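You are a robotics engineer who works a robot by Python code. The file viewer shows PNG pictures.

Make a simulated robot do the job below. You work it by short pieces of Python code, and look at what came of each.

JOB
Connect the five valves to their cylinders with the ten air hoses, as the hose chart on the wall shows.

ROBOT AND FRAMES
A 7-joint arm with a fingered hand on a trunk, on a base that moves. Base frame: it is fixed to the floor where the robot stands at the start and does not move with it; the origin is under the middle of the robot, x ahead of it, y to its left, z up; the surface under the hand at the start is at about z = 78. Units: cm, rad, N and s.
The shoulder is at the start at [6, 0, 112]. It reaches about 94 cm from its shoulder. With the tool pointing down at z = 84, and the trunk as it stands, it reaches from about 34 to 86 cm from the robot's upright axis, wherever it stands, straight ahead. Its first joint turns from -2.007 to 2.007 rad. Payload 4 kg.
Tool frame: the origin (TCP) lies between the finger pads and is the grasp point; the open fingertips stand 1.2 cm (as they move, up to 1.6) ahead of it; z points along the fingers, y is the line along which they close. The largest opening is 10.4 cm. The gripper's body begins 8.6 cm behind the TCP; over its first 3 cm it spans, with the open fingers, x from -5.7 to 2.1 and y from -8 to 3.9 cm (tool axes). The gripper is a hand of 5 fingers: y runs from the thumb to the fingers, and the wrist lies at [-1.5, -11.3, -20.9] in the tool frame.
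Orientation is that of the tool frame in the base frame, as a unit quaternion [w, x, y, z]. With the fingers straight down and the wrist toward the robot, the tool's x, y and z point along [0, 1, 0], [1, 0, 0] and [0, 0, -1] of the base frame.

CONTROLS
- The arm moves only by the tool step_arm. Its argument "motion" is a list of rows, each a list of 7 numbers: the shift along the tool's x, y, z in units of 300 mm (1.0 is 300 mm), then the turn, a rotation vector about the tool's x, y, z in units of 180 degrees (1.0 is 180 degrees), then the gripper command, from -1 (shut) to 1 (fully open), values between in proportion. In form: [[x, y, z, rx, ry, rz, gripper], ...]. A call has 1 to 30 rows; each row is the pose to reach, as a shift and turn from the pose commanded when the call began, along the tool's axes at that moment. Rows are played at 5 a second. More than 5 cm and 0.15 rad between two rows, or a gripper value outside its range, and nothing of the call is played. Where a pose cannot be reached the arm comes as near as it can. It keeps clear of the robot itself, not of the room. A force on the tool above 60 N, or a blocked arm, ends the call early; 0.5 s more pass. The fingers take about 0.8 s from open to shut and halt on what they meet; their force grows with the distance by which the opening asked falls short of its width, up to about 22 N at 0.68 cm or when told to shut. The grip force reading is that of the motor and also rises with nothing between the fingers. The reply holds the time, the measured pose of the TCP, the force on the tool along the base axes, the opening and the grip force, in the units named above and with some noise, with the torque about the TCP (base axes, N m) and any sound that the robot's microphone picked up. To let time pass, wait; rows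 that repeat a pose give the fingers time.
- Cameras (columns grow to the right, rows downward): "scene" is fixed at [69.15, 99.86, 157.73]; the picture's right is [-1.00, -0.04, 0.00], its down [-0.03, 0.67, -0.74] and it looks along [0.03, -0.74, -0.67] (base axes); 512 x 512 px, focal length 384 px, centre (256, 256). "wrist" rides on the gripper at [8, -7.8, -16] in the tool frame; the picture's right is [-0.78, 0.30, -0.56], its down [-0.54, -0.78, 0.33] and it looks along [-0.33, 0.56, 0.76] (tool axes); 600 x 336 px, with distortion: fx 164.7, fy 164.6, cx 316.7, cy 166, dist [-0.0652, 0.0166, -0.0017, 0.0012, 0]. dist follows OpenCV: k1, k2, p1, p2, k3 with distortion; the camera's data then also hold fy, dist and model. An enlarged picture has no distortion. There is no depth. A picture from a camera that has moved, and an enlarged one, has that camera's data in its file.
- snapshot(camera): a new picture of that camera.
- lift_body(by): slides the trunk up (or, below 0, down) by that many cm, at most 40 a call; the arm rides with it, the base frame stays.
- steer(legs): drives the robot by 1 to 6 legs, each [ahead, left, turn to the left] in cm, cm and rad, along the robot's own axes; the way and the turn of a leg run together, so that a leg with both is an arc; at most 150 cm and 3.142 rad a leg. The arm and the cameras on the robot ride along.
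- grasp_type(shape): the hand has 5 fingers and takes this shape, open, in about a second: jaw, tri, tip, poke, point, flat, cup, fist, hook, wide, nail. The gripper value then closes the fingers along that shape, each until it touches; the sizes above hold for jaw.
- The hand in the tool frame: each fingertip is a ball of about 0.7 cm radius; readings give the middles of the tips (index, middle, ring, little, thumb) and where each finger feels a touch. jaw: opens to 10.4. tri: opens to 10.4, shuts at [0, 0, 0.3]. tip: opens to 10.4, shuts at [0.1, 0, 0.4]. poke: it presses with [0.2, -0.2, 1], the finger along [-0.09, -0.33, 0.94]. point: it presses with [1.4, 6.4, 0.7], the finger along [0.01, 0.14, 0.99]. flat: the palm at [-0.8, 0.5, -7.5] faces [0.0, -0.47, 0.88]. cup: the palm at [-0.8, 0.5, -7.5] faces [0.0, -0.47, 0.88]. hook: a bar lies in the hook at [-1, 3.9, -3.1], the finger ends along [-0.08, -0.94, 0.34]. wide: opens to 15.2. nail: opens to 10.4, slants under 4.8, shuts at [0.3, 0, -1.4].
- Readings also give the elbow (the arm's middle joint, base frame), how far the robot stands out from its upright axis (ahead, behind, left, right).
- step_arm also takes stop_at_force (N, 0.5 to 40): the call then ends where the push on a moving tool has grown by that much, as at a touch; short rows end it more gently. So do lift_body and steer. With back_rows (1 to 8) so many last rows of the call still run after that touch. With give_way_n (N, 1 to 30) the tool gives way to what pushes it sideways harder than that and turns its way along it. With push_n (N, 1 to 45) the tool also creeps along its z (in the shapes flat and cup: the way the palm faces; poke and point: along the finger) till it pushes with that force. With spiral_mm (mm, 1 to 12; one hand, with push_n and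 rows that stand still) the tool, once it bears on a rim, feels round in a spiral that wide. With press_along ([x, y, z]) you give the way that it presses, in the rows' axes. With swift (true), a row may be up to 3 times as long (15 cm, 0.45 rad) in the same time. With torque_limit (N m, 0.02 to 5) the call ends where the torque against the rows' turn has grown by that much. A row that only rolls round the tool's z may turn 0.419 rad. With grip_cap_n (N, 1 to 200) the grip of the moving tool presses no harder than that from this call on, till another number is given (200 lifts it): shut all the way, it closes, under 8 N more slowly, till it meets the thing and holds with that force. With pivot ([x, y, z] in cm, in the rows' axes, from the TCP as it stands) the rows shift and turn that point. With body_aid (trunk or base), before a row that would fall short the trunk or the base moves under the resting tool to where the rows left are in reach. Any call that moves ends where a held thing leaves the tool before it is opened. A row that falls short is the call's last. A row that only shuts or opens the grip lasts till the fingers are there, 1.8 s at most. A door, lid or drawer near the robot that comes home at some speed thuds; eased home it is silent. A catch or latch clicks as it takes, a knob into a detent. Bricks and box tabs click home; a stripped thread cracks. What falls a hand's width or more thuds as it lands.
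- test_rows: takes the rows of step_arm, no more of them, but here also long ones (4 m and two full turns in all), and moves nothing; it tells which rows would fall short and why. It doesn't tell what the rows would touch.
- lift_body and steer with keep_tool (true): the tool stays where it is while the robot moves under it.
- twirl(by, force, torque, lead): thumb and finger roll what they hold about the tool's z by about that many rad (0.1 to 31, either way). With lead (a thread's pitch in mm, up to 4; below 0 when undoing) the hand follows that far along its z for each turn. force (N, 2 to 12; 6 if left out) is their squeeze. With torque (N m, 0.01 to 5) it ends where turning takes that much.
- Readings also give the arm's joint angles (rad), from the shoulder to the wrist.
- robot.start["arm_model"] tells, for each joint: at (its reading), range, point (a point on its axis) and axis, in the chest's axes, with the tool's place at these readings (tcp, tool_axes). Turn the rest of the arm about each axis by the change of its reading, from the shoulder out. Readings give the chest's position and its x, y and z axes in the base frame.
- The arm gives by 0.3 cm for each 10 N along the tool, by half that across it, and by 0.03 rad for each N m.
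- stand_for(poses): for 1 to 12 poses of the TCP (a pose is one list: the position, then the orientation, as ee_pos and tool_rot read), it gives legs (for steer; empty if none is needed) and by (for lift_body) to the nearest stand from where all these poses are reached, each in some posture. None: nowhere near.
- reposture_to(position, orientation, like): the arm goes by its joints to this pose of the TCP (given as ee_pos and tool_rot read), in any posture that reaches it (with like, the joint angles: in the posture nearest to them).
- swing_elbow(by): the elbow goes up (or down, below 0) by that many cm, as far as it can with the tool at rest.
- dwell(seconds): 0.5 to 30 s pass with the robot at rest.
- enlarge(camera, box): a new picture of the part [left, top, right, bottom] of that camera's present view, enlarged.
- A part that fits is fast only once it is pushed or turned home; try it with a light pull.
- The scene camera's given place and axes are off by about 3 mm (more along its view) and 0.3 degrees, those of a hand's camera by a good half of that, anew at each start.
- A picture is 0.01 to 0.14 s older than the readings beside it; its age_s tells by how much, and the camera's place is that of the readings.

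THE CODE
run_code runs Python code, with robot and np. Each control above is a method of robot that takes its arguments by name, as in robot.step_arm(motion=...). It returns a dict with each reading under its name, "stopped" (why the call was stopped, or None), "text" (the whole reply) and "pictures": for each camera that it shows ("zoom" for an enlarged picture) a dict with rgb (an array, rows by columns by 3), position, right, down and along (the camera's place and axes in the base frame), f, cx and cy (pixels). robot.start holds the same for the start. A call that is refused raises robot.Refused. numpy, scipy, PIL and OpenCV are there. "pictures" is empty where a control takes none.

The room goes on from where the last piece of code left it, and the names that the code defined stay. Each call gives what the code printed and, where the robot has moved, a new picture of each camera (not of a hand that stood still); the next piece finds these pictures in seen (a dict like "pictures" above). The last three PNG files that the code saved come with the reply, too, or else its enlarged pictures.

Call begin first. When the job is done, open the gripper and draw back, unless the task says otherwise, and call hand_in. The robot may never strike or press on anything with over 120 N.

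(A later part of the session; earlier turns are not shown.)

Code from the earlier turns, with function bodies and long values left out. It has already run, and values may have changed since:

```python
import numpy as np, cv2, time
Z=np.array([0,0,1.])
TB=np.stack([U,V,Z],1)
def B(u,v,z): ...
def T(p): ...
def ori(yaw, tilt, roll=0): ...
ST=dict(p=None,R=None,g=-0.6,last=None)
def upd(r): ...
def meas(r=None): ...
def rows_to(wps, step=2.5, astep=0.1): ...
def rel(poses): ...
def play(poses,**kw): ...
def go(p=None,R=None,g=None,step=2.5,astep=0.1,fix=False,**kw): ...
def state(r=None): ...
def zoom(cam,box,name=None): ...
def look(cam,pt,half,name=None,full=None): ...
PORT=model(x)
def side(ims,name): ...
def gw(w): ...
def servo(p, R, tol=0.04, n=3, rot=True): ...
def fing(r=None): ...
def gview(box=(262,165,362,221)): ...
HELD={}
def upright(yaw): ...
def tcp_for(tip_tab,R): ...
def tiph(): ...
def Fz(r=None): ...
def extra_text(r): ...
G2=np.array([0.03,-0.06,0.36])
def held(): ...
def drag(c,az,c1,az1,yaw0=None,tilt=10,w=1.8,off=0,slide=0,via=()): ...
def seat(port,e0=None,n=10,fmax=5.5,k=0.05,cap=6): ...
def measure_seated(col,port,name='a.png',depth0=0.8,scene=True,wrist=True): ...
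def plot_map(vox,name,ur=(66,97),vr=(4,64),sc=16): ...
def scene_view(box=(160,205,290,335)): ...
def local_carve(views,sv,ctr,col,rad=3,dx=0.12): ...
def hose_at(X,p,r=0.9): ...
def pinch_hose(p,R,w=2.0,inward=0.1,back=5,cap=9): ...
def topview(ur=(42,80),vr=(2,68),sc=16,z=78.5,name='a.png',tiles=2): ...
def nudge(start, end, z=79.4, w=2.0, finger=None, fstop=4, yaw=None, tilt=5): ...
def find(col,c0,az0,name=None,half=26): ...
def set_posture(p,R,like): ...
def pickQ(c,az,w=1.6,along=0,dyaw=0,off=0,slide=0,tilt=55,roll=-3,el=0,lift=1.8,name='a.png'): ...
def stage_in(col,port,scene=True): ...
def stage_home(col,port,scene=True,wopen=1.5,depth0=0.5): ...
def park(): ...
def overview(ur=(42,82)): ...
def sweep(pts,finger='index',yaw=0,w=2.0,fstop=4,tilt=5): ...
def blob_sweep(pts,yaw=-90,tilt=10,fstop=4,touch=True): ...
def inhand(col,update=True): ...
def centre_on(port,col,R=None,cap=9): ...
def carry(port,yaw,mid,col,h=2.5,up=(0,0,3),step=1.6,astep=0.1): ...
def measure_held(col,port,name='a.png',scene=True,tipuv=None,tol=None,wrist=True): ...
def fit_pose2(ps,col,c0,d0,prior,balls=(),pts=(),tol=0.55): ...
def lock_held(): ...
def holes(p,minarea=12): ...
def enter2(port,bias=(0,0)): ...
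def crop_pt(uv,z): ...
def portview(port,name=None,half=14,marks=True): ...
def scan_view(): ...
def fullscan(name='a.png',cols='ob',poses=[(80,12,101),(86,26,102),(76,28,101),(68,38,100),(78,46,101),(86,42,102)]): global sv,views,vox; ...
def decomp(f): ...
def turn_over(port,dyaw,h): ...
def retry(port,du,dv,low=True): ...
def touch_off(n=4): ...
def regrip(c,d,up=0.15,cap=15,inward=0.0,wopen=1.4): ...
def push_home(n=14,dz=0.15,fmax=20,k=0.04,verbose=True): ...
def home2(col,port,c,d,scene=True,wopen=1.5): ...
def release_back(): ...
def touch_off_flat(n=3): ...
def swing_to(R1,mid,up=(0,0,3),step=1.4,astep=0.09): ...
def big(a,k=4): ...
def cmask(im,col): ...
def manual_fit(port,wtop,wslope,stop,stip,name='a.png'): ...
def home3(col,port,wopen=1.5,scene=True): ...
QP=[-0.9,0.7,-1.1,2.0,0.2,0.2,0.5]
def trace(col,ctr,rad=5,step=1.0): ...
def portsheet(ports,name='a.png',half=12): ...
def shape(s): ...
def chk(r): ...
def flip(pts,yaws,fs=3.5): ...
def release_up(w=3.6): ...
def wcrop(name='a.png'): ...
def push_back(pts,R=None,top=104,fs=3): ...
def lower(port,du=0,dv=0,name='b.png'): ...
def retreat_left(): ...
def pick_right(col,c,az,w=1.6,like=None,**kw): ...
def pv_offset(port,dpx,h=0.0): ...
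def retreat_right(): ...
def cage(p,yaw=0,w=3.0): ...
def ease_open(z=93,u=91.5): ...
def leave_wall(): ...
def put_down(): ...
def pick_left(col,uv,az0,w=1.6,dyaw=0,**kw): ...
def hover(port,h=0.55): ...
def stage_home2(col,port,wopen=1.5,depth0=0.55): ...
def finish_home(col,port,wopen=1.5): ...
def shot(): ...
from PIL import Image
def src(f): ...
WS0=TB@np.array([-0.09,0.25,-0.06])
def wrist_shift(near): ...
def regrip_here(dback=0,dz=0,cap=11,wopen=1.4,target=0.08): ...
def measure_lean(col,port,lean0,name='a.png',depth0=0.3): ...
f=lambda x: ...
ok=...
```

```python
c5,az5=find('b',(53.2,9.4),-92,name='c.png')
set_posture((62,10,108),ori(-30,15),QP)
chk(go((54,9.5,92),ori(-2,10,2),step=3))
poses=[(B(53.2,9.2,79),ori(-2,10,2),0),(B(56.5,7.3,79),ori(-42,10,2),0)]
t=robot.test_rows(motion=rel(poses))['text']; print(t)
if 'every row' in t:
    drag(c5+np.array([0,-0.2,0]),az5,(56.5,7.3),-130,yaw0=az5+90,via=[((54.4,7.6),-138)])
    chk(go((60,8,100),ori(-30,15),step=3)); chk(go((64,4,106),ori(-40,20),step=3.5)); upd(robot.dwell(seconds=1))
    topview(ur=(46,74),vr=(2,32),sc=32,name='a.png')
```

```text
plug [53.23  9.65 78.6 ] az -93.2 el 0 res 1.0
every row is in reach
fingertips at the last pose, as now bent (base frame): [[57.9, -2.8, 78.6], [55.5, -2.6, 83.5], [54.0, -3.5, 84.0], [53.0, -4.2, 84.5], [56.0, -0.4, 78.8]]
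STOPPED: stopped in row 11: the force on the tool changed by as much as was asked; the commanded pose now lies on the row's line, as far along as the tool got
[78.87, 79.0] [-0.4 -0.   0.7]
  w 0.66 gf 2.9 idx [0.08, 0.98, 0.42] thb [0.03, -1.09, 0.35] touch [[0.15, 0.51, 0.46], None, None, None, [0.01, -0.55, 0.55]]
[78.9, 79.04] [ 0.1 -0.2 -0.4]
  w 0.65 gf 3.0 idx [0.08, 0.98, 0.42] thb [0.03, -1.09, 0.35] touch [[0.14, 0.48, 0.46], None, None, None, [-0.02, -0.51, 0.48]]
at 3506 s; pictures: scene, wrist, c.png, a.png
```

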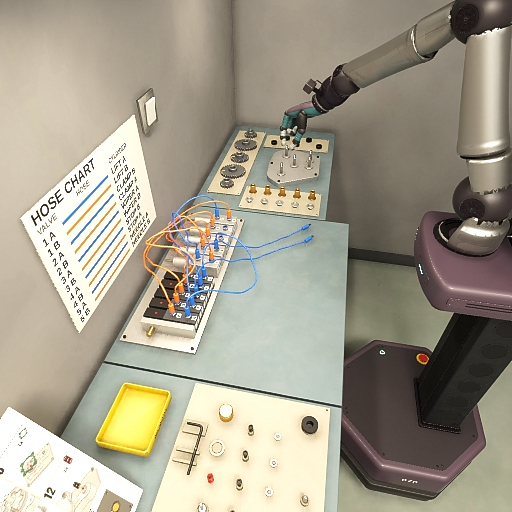

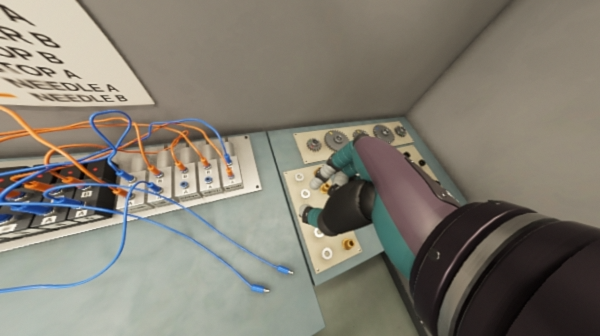

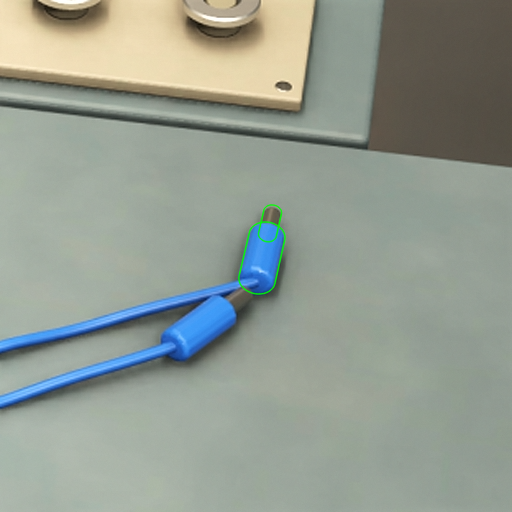

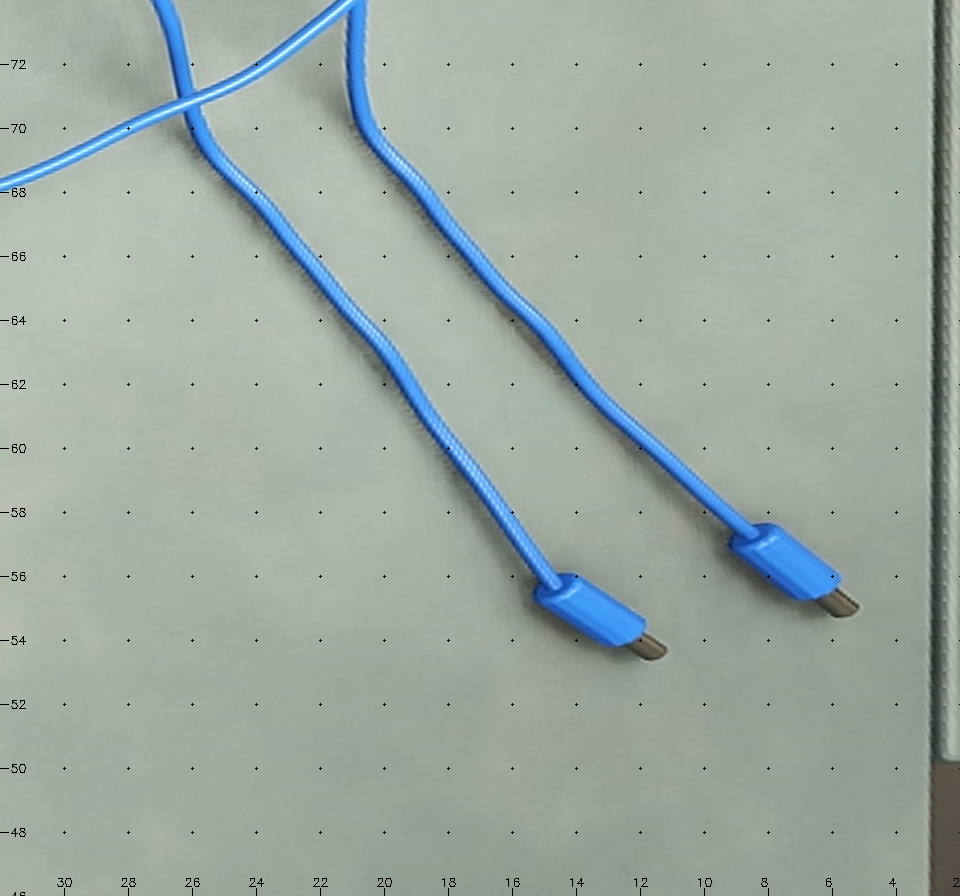

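```python
c1,az1=find('b',(56.4,7.6),-131,name='c.png')
chk(go((62,10,108),ori(-20,5),step=3.5))
set_posture((58,14,100),ori(az1+90,-50,-3),[-1.0,1.05,-1.25,1.9,-0.15,0.7,0.6]); state()
Rg=ori(az1+90,-55,-3)
poses=[(B(c1[0],c1[1],84),Rg,0),(B(c1[0],c1[1],78.5),Rg,0),(B(c1[0],c1[1],84),Rg,0)]
t=robot.test_rows(motion=rel(poses))['text']; print(t)
if 'every row' in t:
    HELD['tight']=False
    ok=pickQ(c1,az1,w=1.6); print(ok)
    if ok:
        go(T(ST['p'])+(0.7,0.7,3.5),step=0.6); fing()
        off,im=inhand('b'); side([im],'b.png'); touch_off_flat(2); state()
        HELD['c']=HELD['c0'].copy(); HELD['d']=HELD['d0'].copy()
        Image.fromarray(gview()['rgb']).save('c.png')
```

```text
plug [56.42  7.59 78.6 ] az -129.6 el 0 res 1.08
t 3512.3 tcp [ 57.97  14.08 100.  ] F [0.1 0.2 0.7] M [ 0.02 -0.04 -0.01] w 1.86 gf 0.0 q [-0.92  1.04 -1.26  1.94 -0.18  0.56  0.56] elb [ 37.  56. 129.] chest [ 12.7  32.5 111.4]
every row is in reach
fingertips at the last pose, as now bent (base frame): [[57.8, -2.9, 83.9], [59.0, 1.2, 87.4], [58.6, 1.4, 89.2], [58.4, 1.4, 90.5], [55.5, -0.3, 83.7]]
STOPPED: stopped in row 16: the force on the tool changed by as much as was asked; the commanded pose now lies on the row's line, as far along as the tool got
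 down [ 0.05 -0.05  0.01] [78.65, 78.78] [ 0.3 -0.7  2. ] [None, None, None, None, [0.34, -1.99, 1.1]]
 shut [78.63, 78.7] [-0.1  0.2  0.7] 0.47
 pressed 2 [78.73, 78.81] [-0.3  1.3  6.2]
  w 0.52 gf 1.9 idx [0.12, 0.92, 0.35] thb [-0.12, -1.41, 0.34] touch [[0.35, 0.88, 0.94], None, None, None, [0.12, -1.21, 0.83]]
  w 0.59 gf 2.6 idx [0.1, 1.02, 0.49] thb [0.16, -1.27, 0.37] touch [[0.18, 0.5, 0.58], None, None, None, [0.25, -0.75, 0.41]]
 spread 2.29
True
  w 0.51 gf 3.0 idx [0.1, 1.02, 0.49] thb [0.03, -1.32, 0.31] touch [[0.21, 0.38, 0.43], None, None, None, [0.07, -0.63, 0.53]]
  inhand off 0.27 angle 35.1 c [ 0.26 -0.15  0.59] gf 3.0 w 0.51 n [107]
  touch normals [0.15 0.23] gf 2.9 w 0.51
t 3529.6 tcp [57.32  8.42 84.08] F [ 0.1 -0.1 -0.2] M [-0.    0.03  0.03] w 0.51 gf 2.9 q [-0.73  1.48 -1.05  1.83 -0.07  0.36  0.75] elb [ 45.  56. 115.] chest [ 12.8  32.5 111.4]
at 3530 s; pictures: scene, wrist, a.png, b.png, c.png
```

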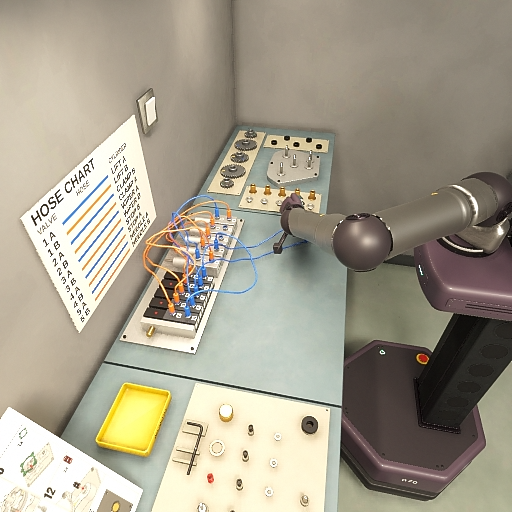

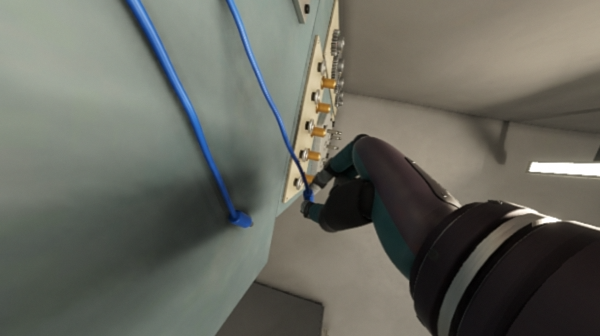

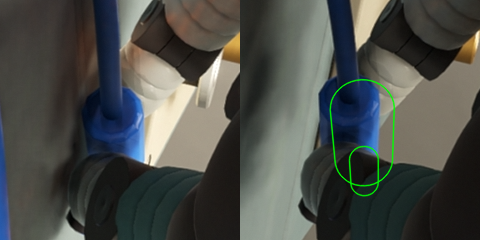

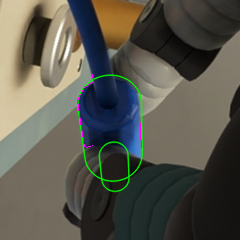

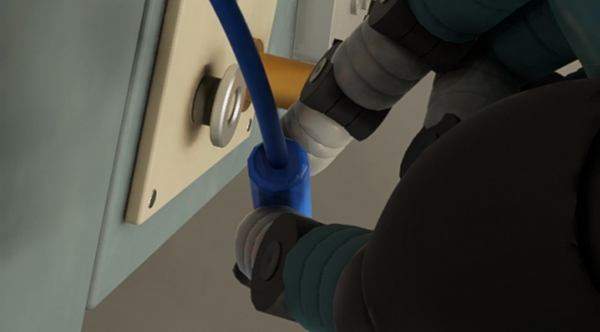

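```python
R1=upright(-80)
ok=swing_to(R1,(62,10,87.5),up=(0.5,0.3,0.5),step=1.1,astep=0.09); print(ok)
if ok:
    s1=shot(); off,im=inhand('b')
    p1=tcp_for(PORT['NEEDLEA']+[0,0,2.0],R1); print(p1)
    r=play(rows_to([(B(71,12,93),R1,-1),(B(77,17,94),R1,-1),(B(p1[0]-0.5,p1[1]-2,92.5),R1,-1)],1.4)); state(); fing()
    Image.fromarray(np.hstack([s1,shot()])).save('a.png')
Image.fromarray(zoom('scene',(155,175,305,325))['rgb']).save('b.png')
```

```text
t 3534.2 tcp [62.19 10.08 87.49] F [-0.3  0.4  0.7] M [ 0.   -0.01 -0.01] w 0.5 gf 2.6 q [-0.06  0.82 -0.56  2.18  0.03 -0.54  1.39] elb [ 44.  34. 135.] chest [ 12.6  32.4 111.3]
  w 0.5 gf 2.6 idx [0.08, 0.89, 0.38] thb [-0.1, -1.32, 0.36] touch [[0.14, 0.42, 0.48], None, None, None, [0.1, -0.82, 0.5]]
True
  inhand off 0.13 angle 40.5 c [ 0.14 -0.19  0.39] gf 2.6 w 0.5 n [85]
[80.558 23.856 88.87 ]
t 3538.6 tcp [80.21 21.96 92.55] F [-0.5 -0.7 -0.6] M [-0.02 -0.   -0.03] w 0.41 gf 3.0 q [-0.57  1.   -0.87  1.68  0.39  0.09  1.45] elb [ 43.  48. 130.] chest [ 12.6  32.5 111.3]
  w 0.41 gf 3.0 idx [0.08, 0.94, 0.46] thb [0.01, -1.29, 0.36] touch [[0.25, 0.33, 0.52], None, None, None, [0.12, -0.67, 0.54]]
at 3539 s; pictures: scene, wrist, a.png, b.png
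```

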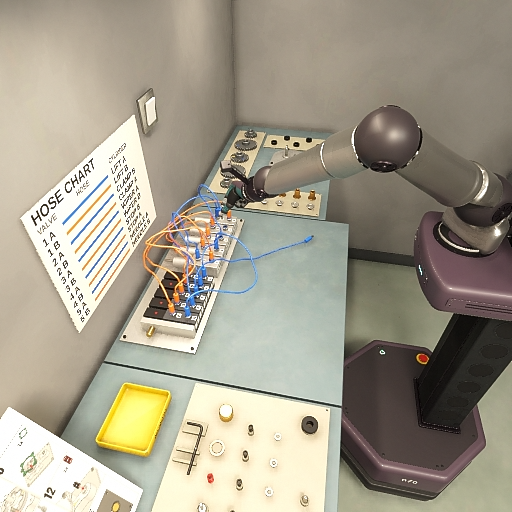

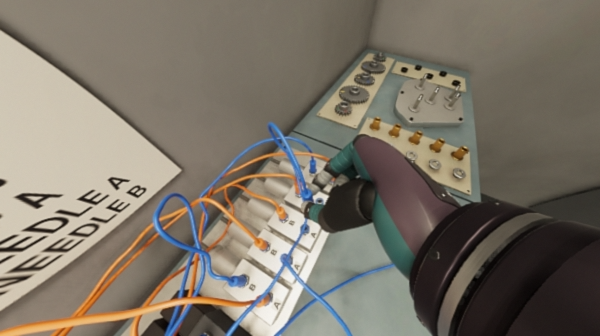

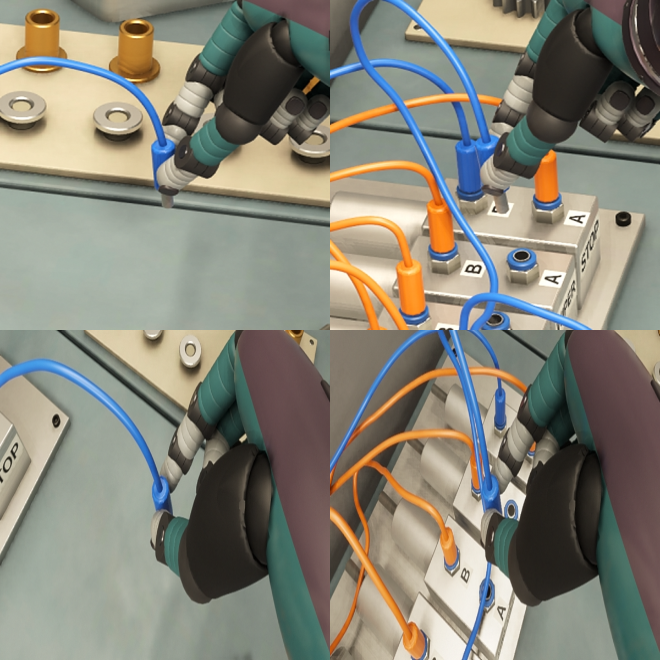

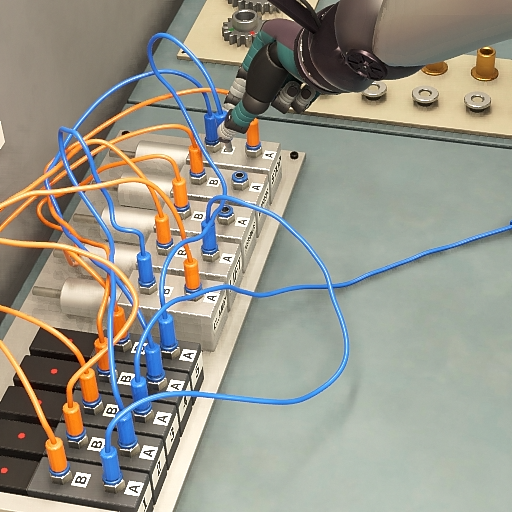

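```python
r=play(rows_to([(B(76.5,22,92),R1,-1),(B(76.5,23,p1[2]),R1,-1)],1.0)); fing()
s1=shot()
r=play(rows_to([(B(*p1),R1,-1)],0.8)); state(); fing()
Image.fromarray(np.hstack([s1,shot()])).save('c.png')
Image.fromarray(zoom('scene',(165,180,275,290))['rgb']).save('b.png')
if held(): e,d=measure_held('b','NEEDLEA')
```

```text
w 0.47 gf 3.0 idx [0.08, 0.94, 0.46] thb [-0.13, -1.33, 0.27] touch [[0.15, 0.38, 0.52], None, None, None, [0.11, -0.73, 0.52]]
t 3542.7 tcp [80.62 23.99 88.95] F [ 0.6 -0.7  0.2] M [-0.    0.02  0.01] w 0.47 gf 3.3 q [-0.61  1.11 -0.87  1.66  0.46  0.07  1.48] elb [ 44.  51. 126.] chest [ 12.6  32.5 111.3]
  w 0.47 gf 3.3 idx [0.08, 0.94, 0.46] thb [-0.13, -1.33, 0.27] touch [[0.2, 0.4, 0.47], None, None, None, [0.08, -0.75, 0.45]]
  align 0 [0. 0. 0.] res None
  align 0 [0. 0. 0.] res None
  tip-port [0.14 0.33 1.72] lean [-4.2 -0.5] c [ 0.04 -0.09  0.69] d [-0.629  0.     0.777] off 0.24 n [103, 43]
at 3543 s; pictures: scene, wrist, c.png, b.png, a.png
```

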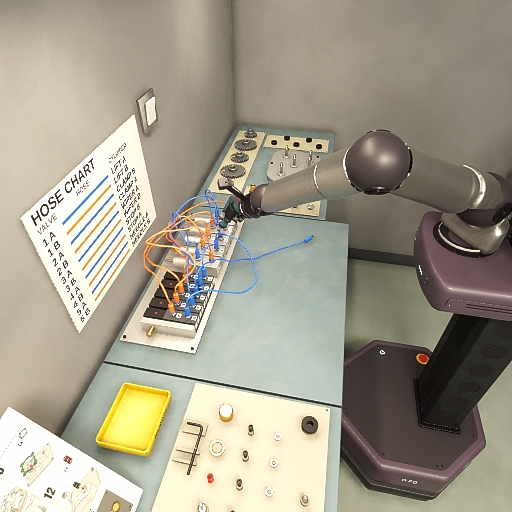

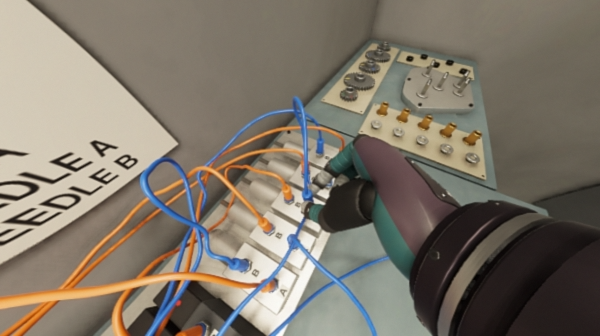

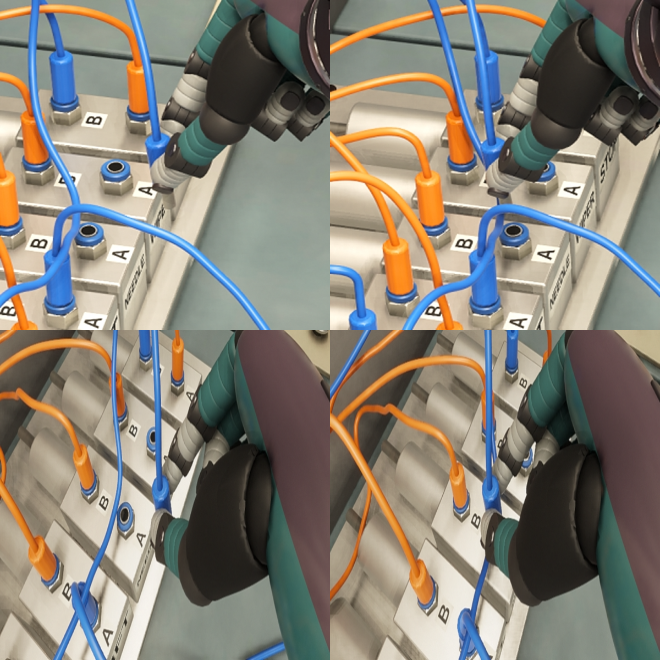

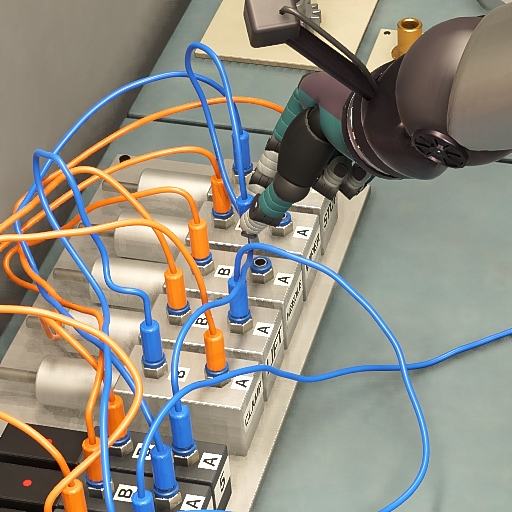

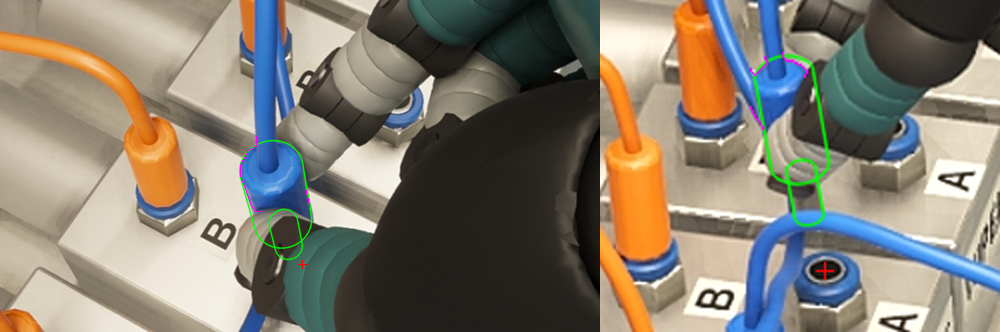

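```python
hover('NEEDLEA',0.7); fing()
e,d=measure_held('b','NEEDLEA'); print(Fz().round(1))
Image.fromarray(gview((270,150,350,260))['rgb']).resize((1200,672),Image.LANCZOS).save('c.png')
```

```text
align 0 [0. 0. 0.] res None
[ 0.05 -0.08  0.6 ]
  w 0.47 gf 2.6 idx [0.08, 0.94, 0.46] thb [-0.13, -1.33, 0.27] touch [[0.17, 0.31, 0.51], None, None, None, [0.08, -0.79, 0.42]]
  align 0 [0. 0. 0.] res None
  align 0 [0. 0. 0.] res None
  tip-port [ 0.06 -0.11  0.66] lean [-1.9  0.3] c [ 0.13 -0.01  0.69] d [-0.651 -0.015  0.759] off 0.32 n [90, 44]
[ 0.3 -1.4 -0.3]
at 3544 s; pictures: scene, wrist, b.png, a.png, c.png
```

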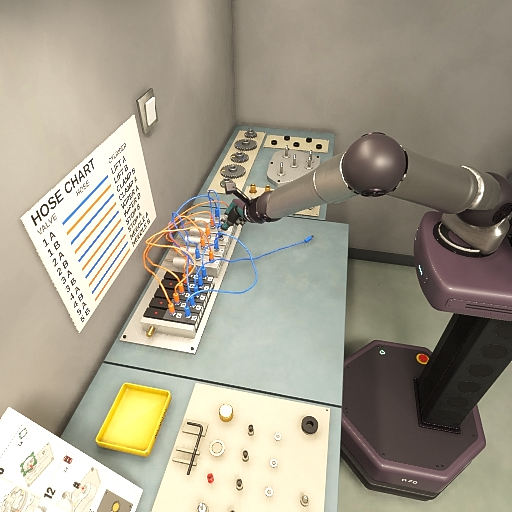

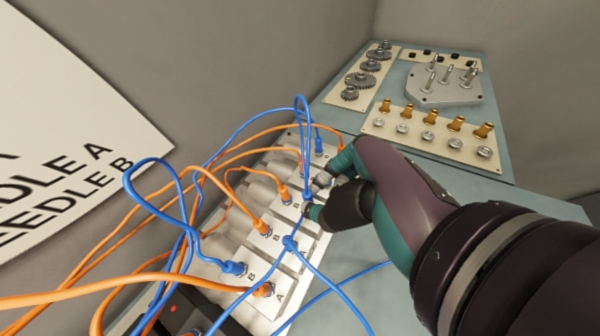

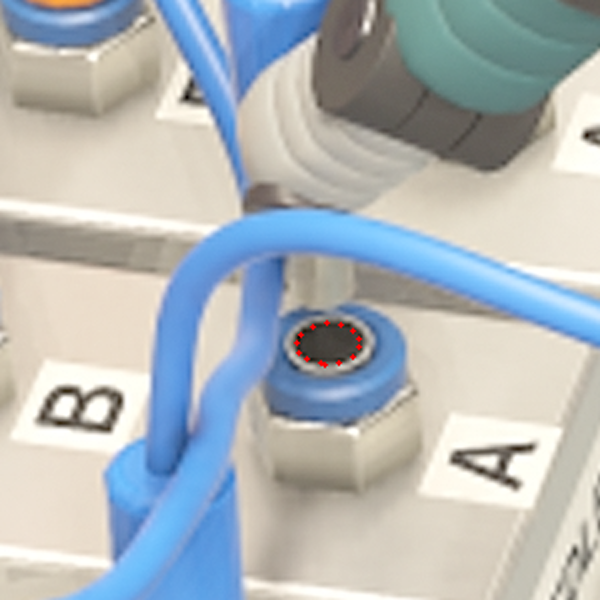

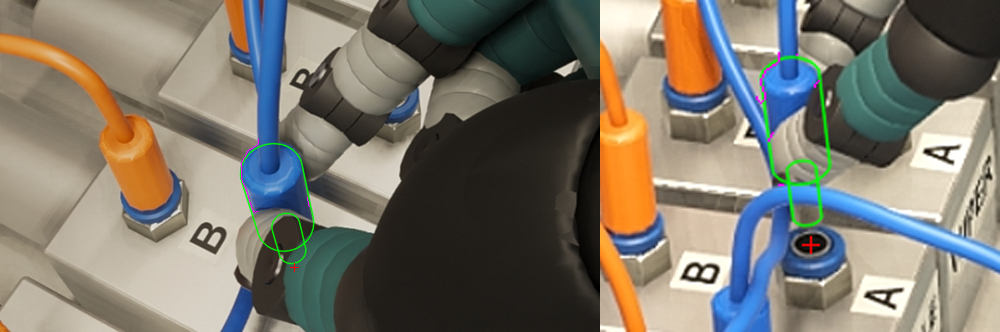

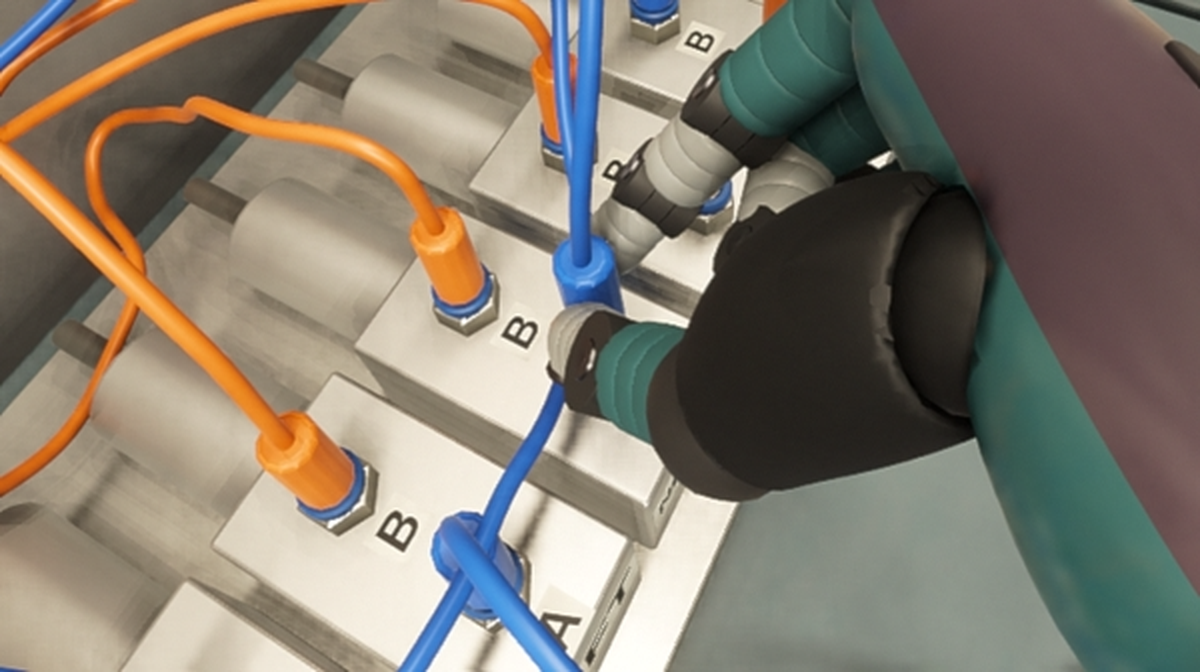

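```python
pH=ST['p'].copy(); RH=ST['R'].copy()
r=play(rows_to([(pH+TB@np.array([2.1,-0.2,-0.1]),RH,-1)],0.5),stop_at_force=2.5); fing()
i0=look('scene',PORT['NEEDLEA']+[0.5,0,1.5],20)['rgb']
upd(robot.dwell(seconds=0.7))
r=play(rows_to([(pH+TB@np.array([-0.2,0,0.1]),RH,-1),(pH,RH,-1),(pH,RH,-1)],0.5)); fing()
i1=look('scene',PORT['NEEDLEA']+[0.5,0,1.5],20)['rgb']
Image.fromarray(np.hstack([i0,i1])).save('b.png')
Image.fromarray(gview((270,150,350,260))['rgb']).resize((1200,672),Image.LANCZOS).save('c.png')
```

```text
w 0.47 gf 3.2 idx [0.12, 0.93, 0.41] thb [-0.13, -1.33, 0.27] touch [[0.18, 0.45, 0.51], None, None, None, [0.14, -0.84, 0.53]]
  w 0.47 gf 2.8 idx [0.12, 0.93, 0.41] thb [-0.13, -1.33, 0.27] touch [[0.33, 0.39, 0.54], None, None, None, [0.08, -0.82, 0.49]]
at 3547 s; pictures: scene, wrist, b.png, c.png
```

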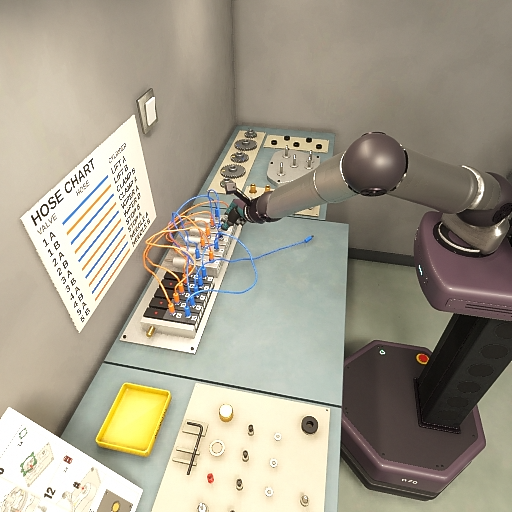

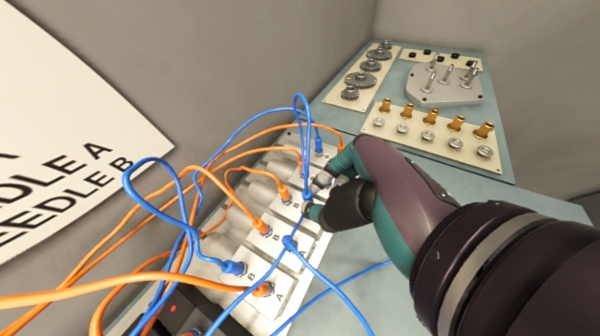

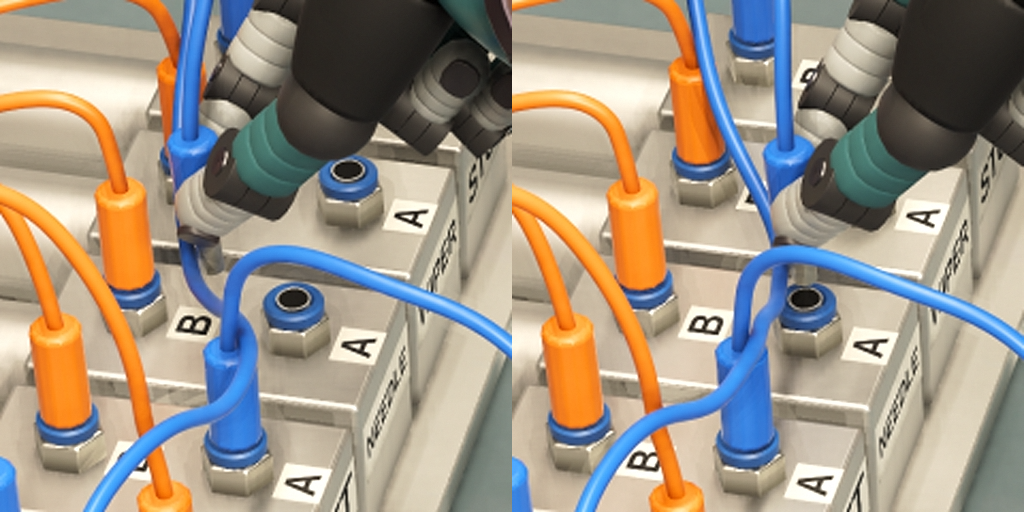

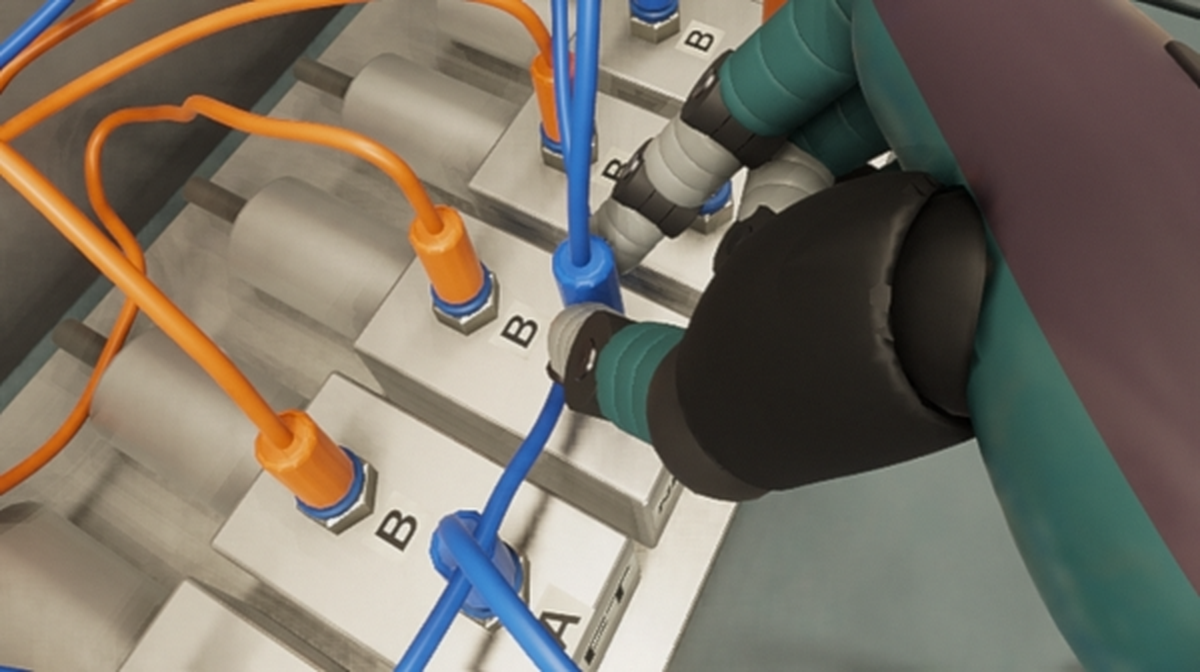

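```python
portview('NEEDLEA','b.png')
im=np.array(Image.open('b.png')); Image.fromarray(big((255*(im/255.)**0.8).astype(np.uint8),3)).save('b.png')
print((tiph()-PORT['NEEDLEA']).round(2))
```

```text
[-0.03 -0.2   0.69]
at 3547 s; pictures: b.png
```

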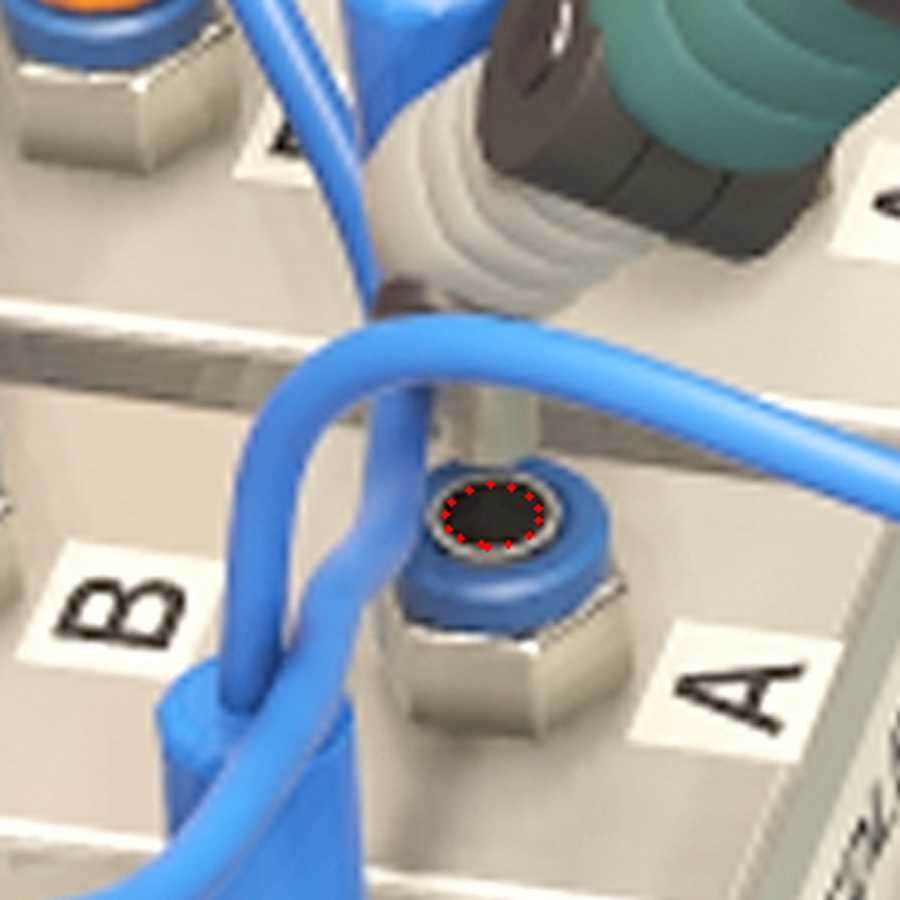

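```python
uv=pv_offset('NEEDLEA',(-1.3,-26.3),0.56)
lower('NEEDLEA',-uv[0],-uv[1])
im=np.array(Image.open('b.png')); Image.fromarray(big((255*(im/255.)**0.8).astype(np.uint8),2)).save('b.png')
```

```text
J [[-51.5, -14.1, -3.4], [-6.6, 33.5, -41.4]] tip offset [ 0.01 -0.09]
STOPPED: stopped in row 12: the force on the tool changed by as much as was asked; the commanded pose now lies on the row's line, as far along as the tool got
 lowered by 0.92 [-0.04 -0.05 -0.19] [ 0.2 -0.4  0.3]
  w 0.48 gf 3.1 idx [0.07, 0.81, 0.41] thb [-0.15, -1.41, 0.31] touch [[0.16, 0.49, 0.51], None, None, None, [0.11, -0.78, 0.42]]
at 3551 s; pictures: scene, wrist, b.png
```

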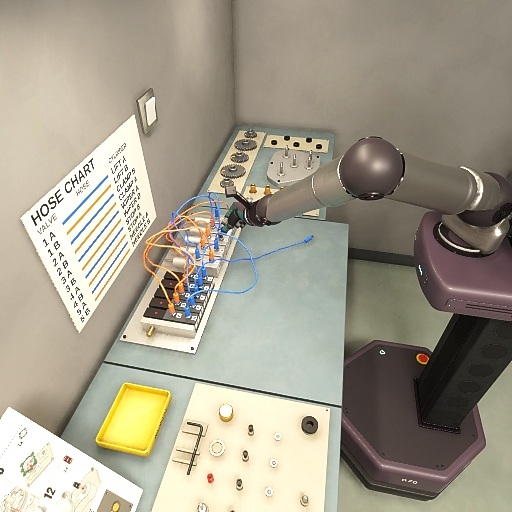

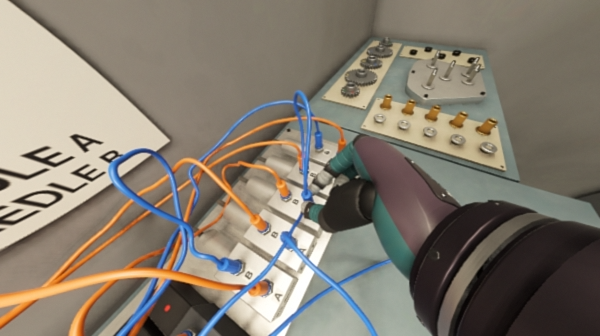

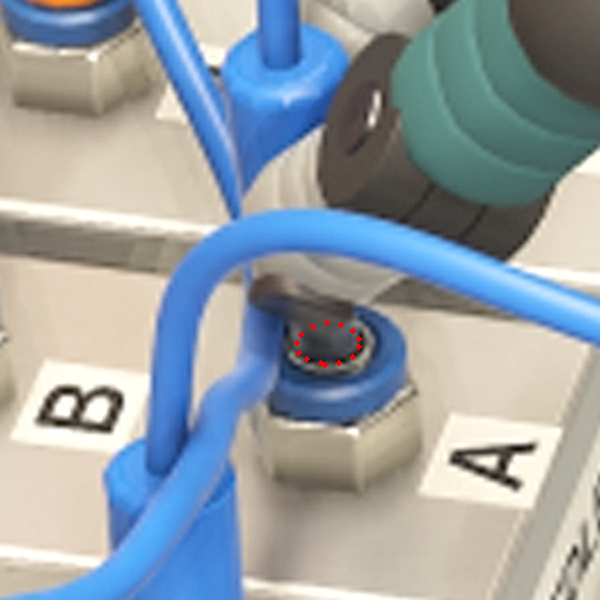

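```python
HELD['tight']=False
dep=seat('NEEDLEA',(0,0),cap=6,fmax=5,n=6); print(dep); fing()
Image.fromarray(look('scene',PORT['NEEDLEA']+[0,0,1.2],13)['rgb']).save('b.png')
```

```text
seat [-0.07  0.   -0.36] [-0.1 -0.2  2.5] 0.57 4.1 []
   seat [-0.11 -0.14 -0.5 ] [ 0.  -0.2  3. ] 0.53 5.5 []
   seat [-0.04 -0.11 -0.42] [-0.1  0.   4.4] 0.54 6.3 []
   seat [-0.09 -0.15 -0.72] [-0.2 -0.   4.4] 0.54 6.4 []
   seat [ 0.08 -0.14 -0.76] [-0.9 -0.2  5.2] 0.55 6.4 []
0.7630528168499779
  w 0.55 gf 6.4 idx [0.17, 0.79, 0.39] thb [-0.1, -1.25, 0.26] touch [[0.21, 0.43, 0.52], None, None, None, [0.18, -0.69, 0.43]]
at 3556 s; pictures: scene, wrist, b.png
```

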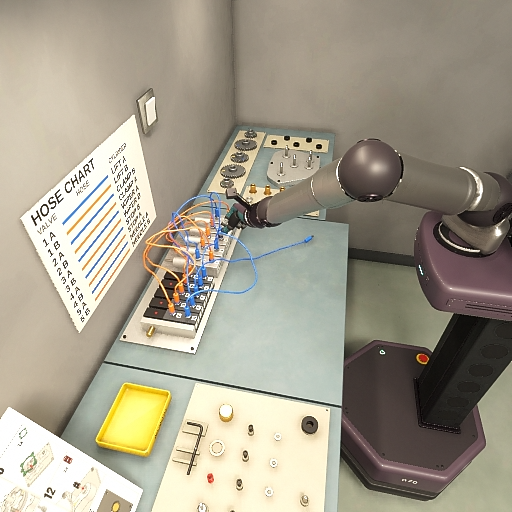

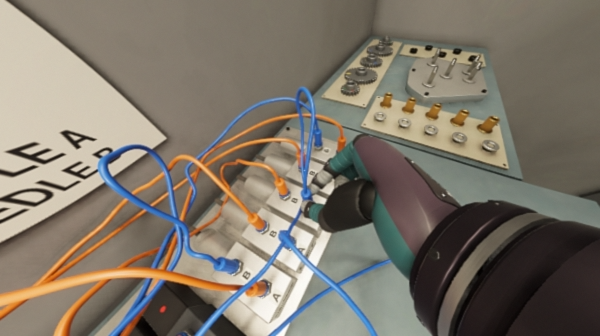

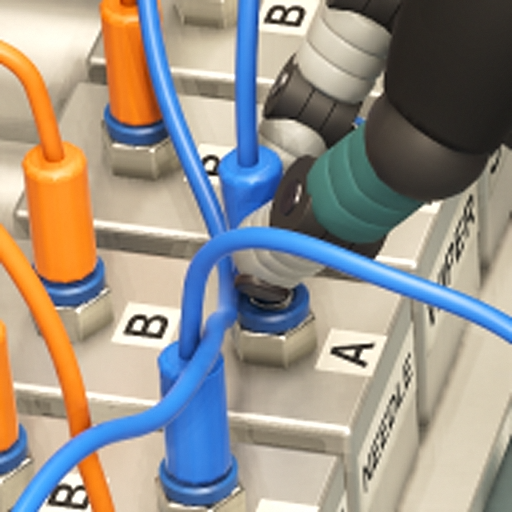

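```python
play([(ST['p']+min(0.05*max(Fz()[2],0),0.3)*Z,ST['R'],-1)]*2,grip_cap_n=4)
play([(ST['p'],ST['R'],gw(1.5))]*3)
pS=ST['p'].copy()
go(T(ST['p'])+(-1.8,-0.3,0.8),step=0.5,stop_at_force=2.5)
Image.fromarray(look('scene',PORT['NEEDLEA']+[0,0,1.2],11)['rgb']).save('b.png')
Image.fromarray(look('wrist',PORT['NEEDLEA']+[0,0,1.5],22)['rgb']).save('c.png')
```

```text
at 3560 s; pictures: scene, wrist, b.png, c.png
```

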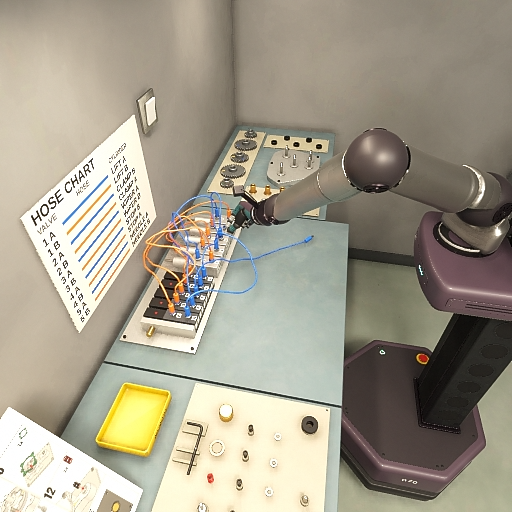

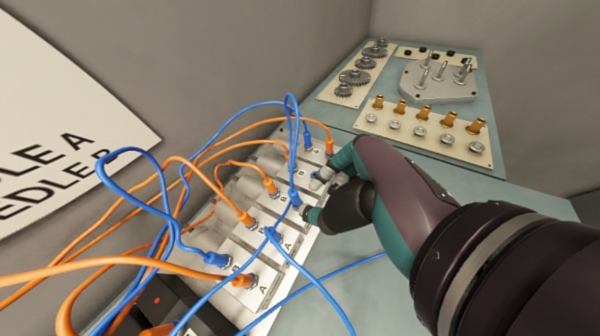

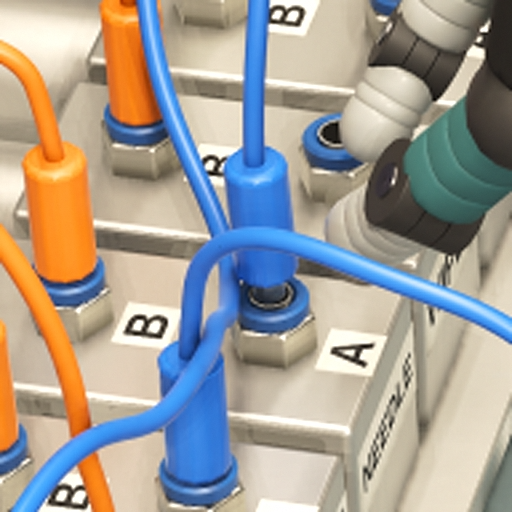

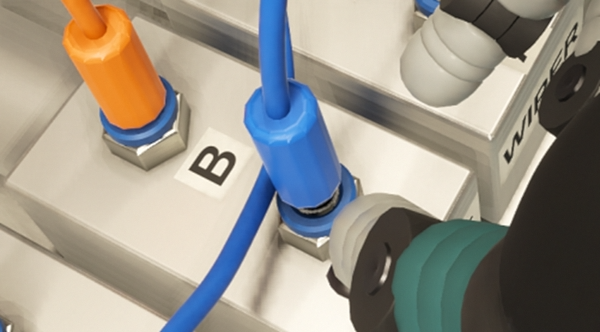

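```python
r=play(rows_to([(pS+TB@np.array([0.1,0,0.45]),ST['R'],gw(1.5))],0.4),stop_at_force=2.5)
c,d=measure_seated('b','NEEDLEA','a.png',depth0=0.65)
if np.linalg.norm(HELD['s'])<1e-9: HELD['s']=WS0.copy()
mp,mR=meas(); cc=B(*(PORT['NEEDLEA']+[0,0,1.9+0.35])); t=cc-HELD['s']-mR@G2
print('to go',T(t-mp).round(2))
servo(t,mR,tol=0.07,n=3,rot=False)
ok=regrip_here(0,0,cap=11,wopen=1.4); print(ok)
if ok:
    ok=finish_home('b','NEEDLEA',1.4); print(ok)
state()
```

```text
align 0 [0. 0. 0.] res None
  align 0 [0. 0. 0.] res None
   NEEDLEA tip-port [-0.04  0.04 -0.81] lean [-3.9  6. ] n [147, 66]
to go [ 0.28  0.07 -0.22]
  touch normals [-0.41 -0.16] gf 4.6 w 0.57
  touch normals [-0.12 -0.06] gf 4.3 w 0.36
  touch normals [0.15 0.41] gf 4.1 w 0.72
  touch normals [-0.31  0.02] gf 3.9 w 0.2
  touch normals [0.18 0.11] gf 3.8 w 0.43
  w 0.45 gf 10.6 idx [0.25, 0.78, 0.5] thb [0.06, -1.17, 0.31] touch [[0.31, 0.43, 0.51], None, None, None, [0.24, -0.71, 0.44]]
True
   [80.21 23.68 86.91] tips [80.55 23.94 86.69] F [-0.1 -0.3  2.2] 0.46 10.9 []
   [80.23 23.64 86.87] tips [80.57 23.9  86.67] F [-0.8  0.   4.2] 0.44 12.0 []
   [80.16 23.6  86.77] tips [80.52 23.84 86.59] F [-0.9  0.2  6.2] 0.43 11.8 []
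   [80.15 23.61 86.74] tips [80.51 23.85 86.56] F [-1.2 -0.6  7.6] 0.39 10.5 []
   [80.22 23.5  86.55] tips [80.59 23.76 86.43] F [-1.9 -0.7  9.9] 0.44 10.5 []
   [80.01 23.41 86.37] tips [80.38 23.67 86.25] F [-1.6 -0.3 10.5] 0.52 11.1 []
   [79.98 23.45 86.22] tips [80.34 23.71 86.1 ] F [-1.4 -0.2 11.6] 0.45 10.9 []
   [79.88 23.45 86.18] tips [80.22 23.76 86.02] F [-1.6 -0.4 11.8] 0.39 11.1 []
   [79.89 23.52 85.97] tips [80.23 23.82 85.8 ] F [-1.2  0.2  9.3] 0.38 11.0 ['heard: snap']
   [79.92 23.55 85.92] tips [80.22 23.82 85.74] F [-0.9 -0.3  8.8] 0.39 10.7 []
  tug NEEDLEA True [ 0.5  0.7 -3.6] rise 0.18 []
RESULT NEEDLEA snap True tug True
True
t 3608.3 tcp [78.28 23.21 86.79] F [ 0.1  0.2 -0.3] M [-0.01 -0.06 -0.03] w 1.4 gf 0.0 q [-0.58  1.11 -0.79  1.76  0.5  -0.14  1.47] elb [ 45.  50. 127.] chest [ 12.6  32.5 111.2]
at 3608 s; pictures: scene, wrist, a.png, c.png
```

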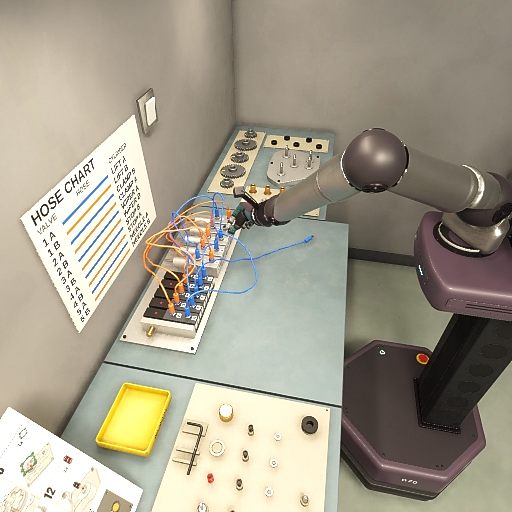

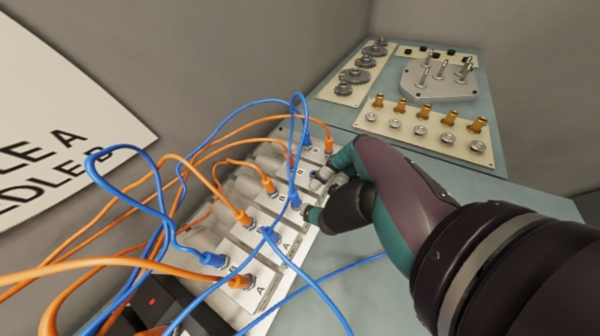

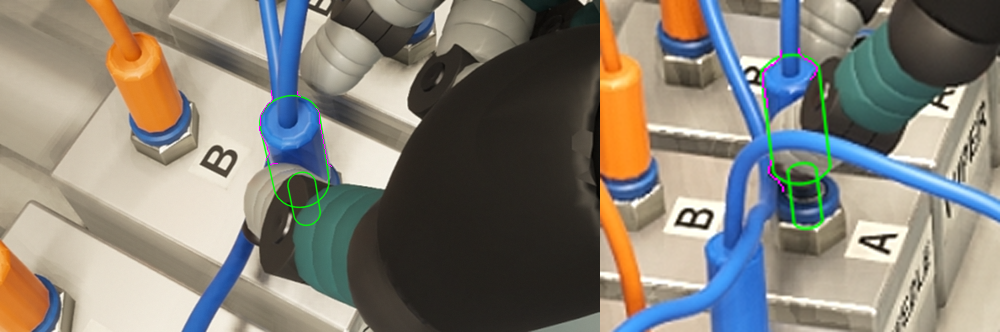

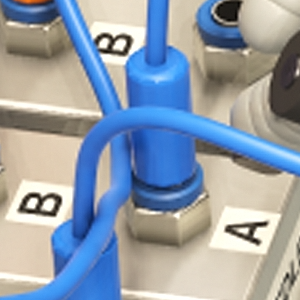

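```python
chk(go(T(ST['p'])+(-3,-2,1.5),step=0.8,stop_at_force=2.5))
chk(go(T(ST['p'])+(-3,-4,4),step=1.2,stop_at_force=2.5))
chk(go(T(ST['p'])+(-3,-2,9),step=1.5,stop_at_force=3))
chk(go((64,4,106),ori(-40,20),step=3.5)); upd(robot.dwell(seconds=0.5)); state()
set_posture((62,10,112),ori(-40,20),QP)
fullscan(cols='b',name='c.png',poses=[(72,8,105),(60,16,102),(60,34,103),(70,38,105),(78,26,109),(68,22,104)])
overview()
```

```text
t 3620.5 tcp [ 64.     3.84 105.91] F [-0.1  0.1 -0.1] M [ 0.   -0.03  0.01] w 1.4 gf 0.1 q [ 1.48  0.55  0.99  1.78 -0.43  0.37  0.44] elb [ 20.  14. 141.] chest [ 12.5  32.3 111.3]
at 3642 s; pictures: scene, wrist, c.png, a.png, b.png
```

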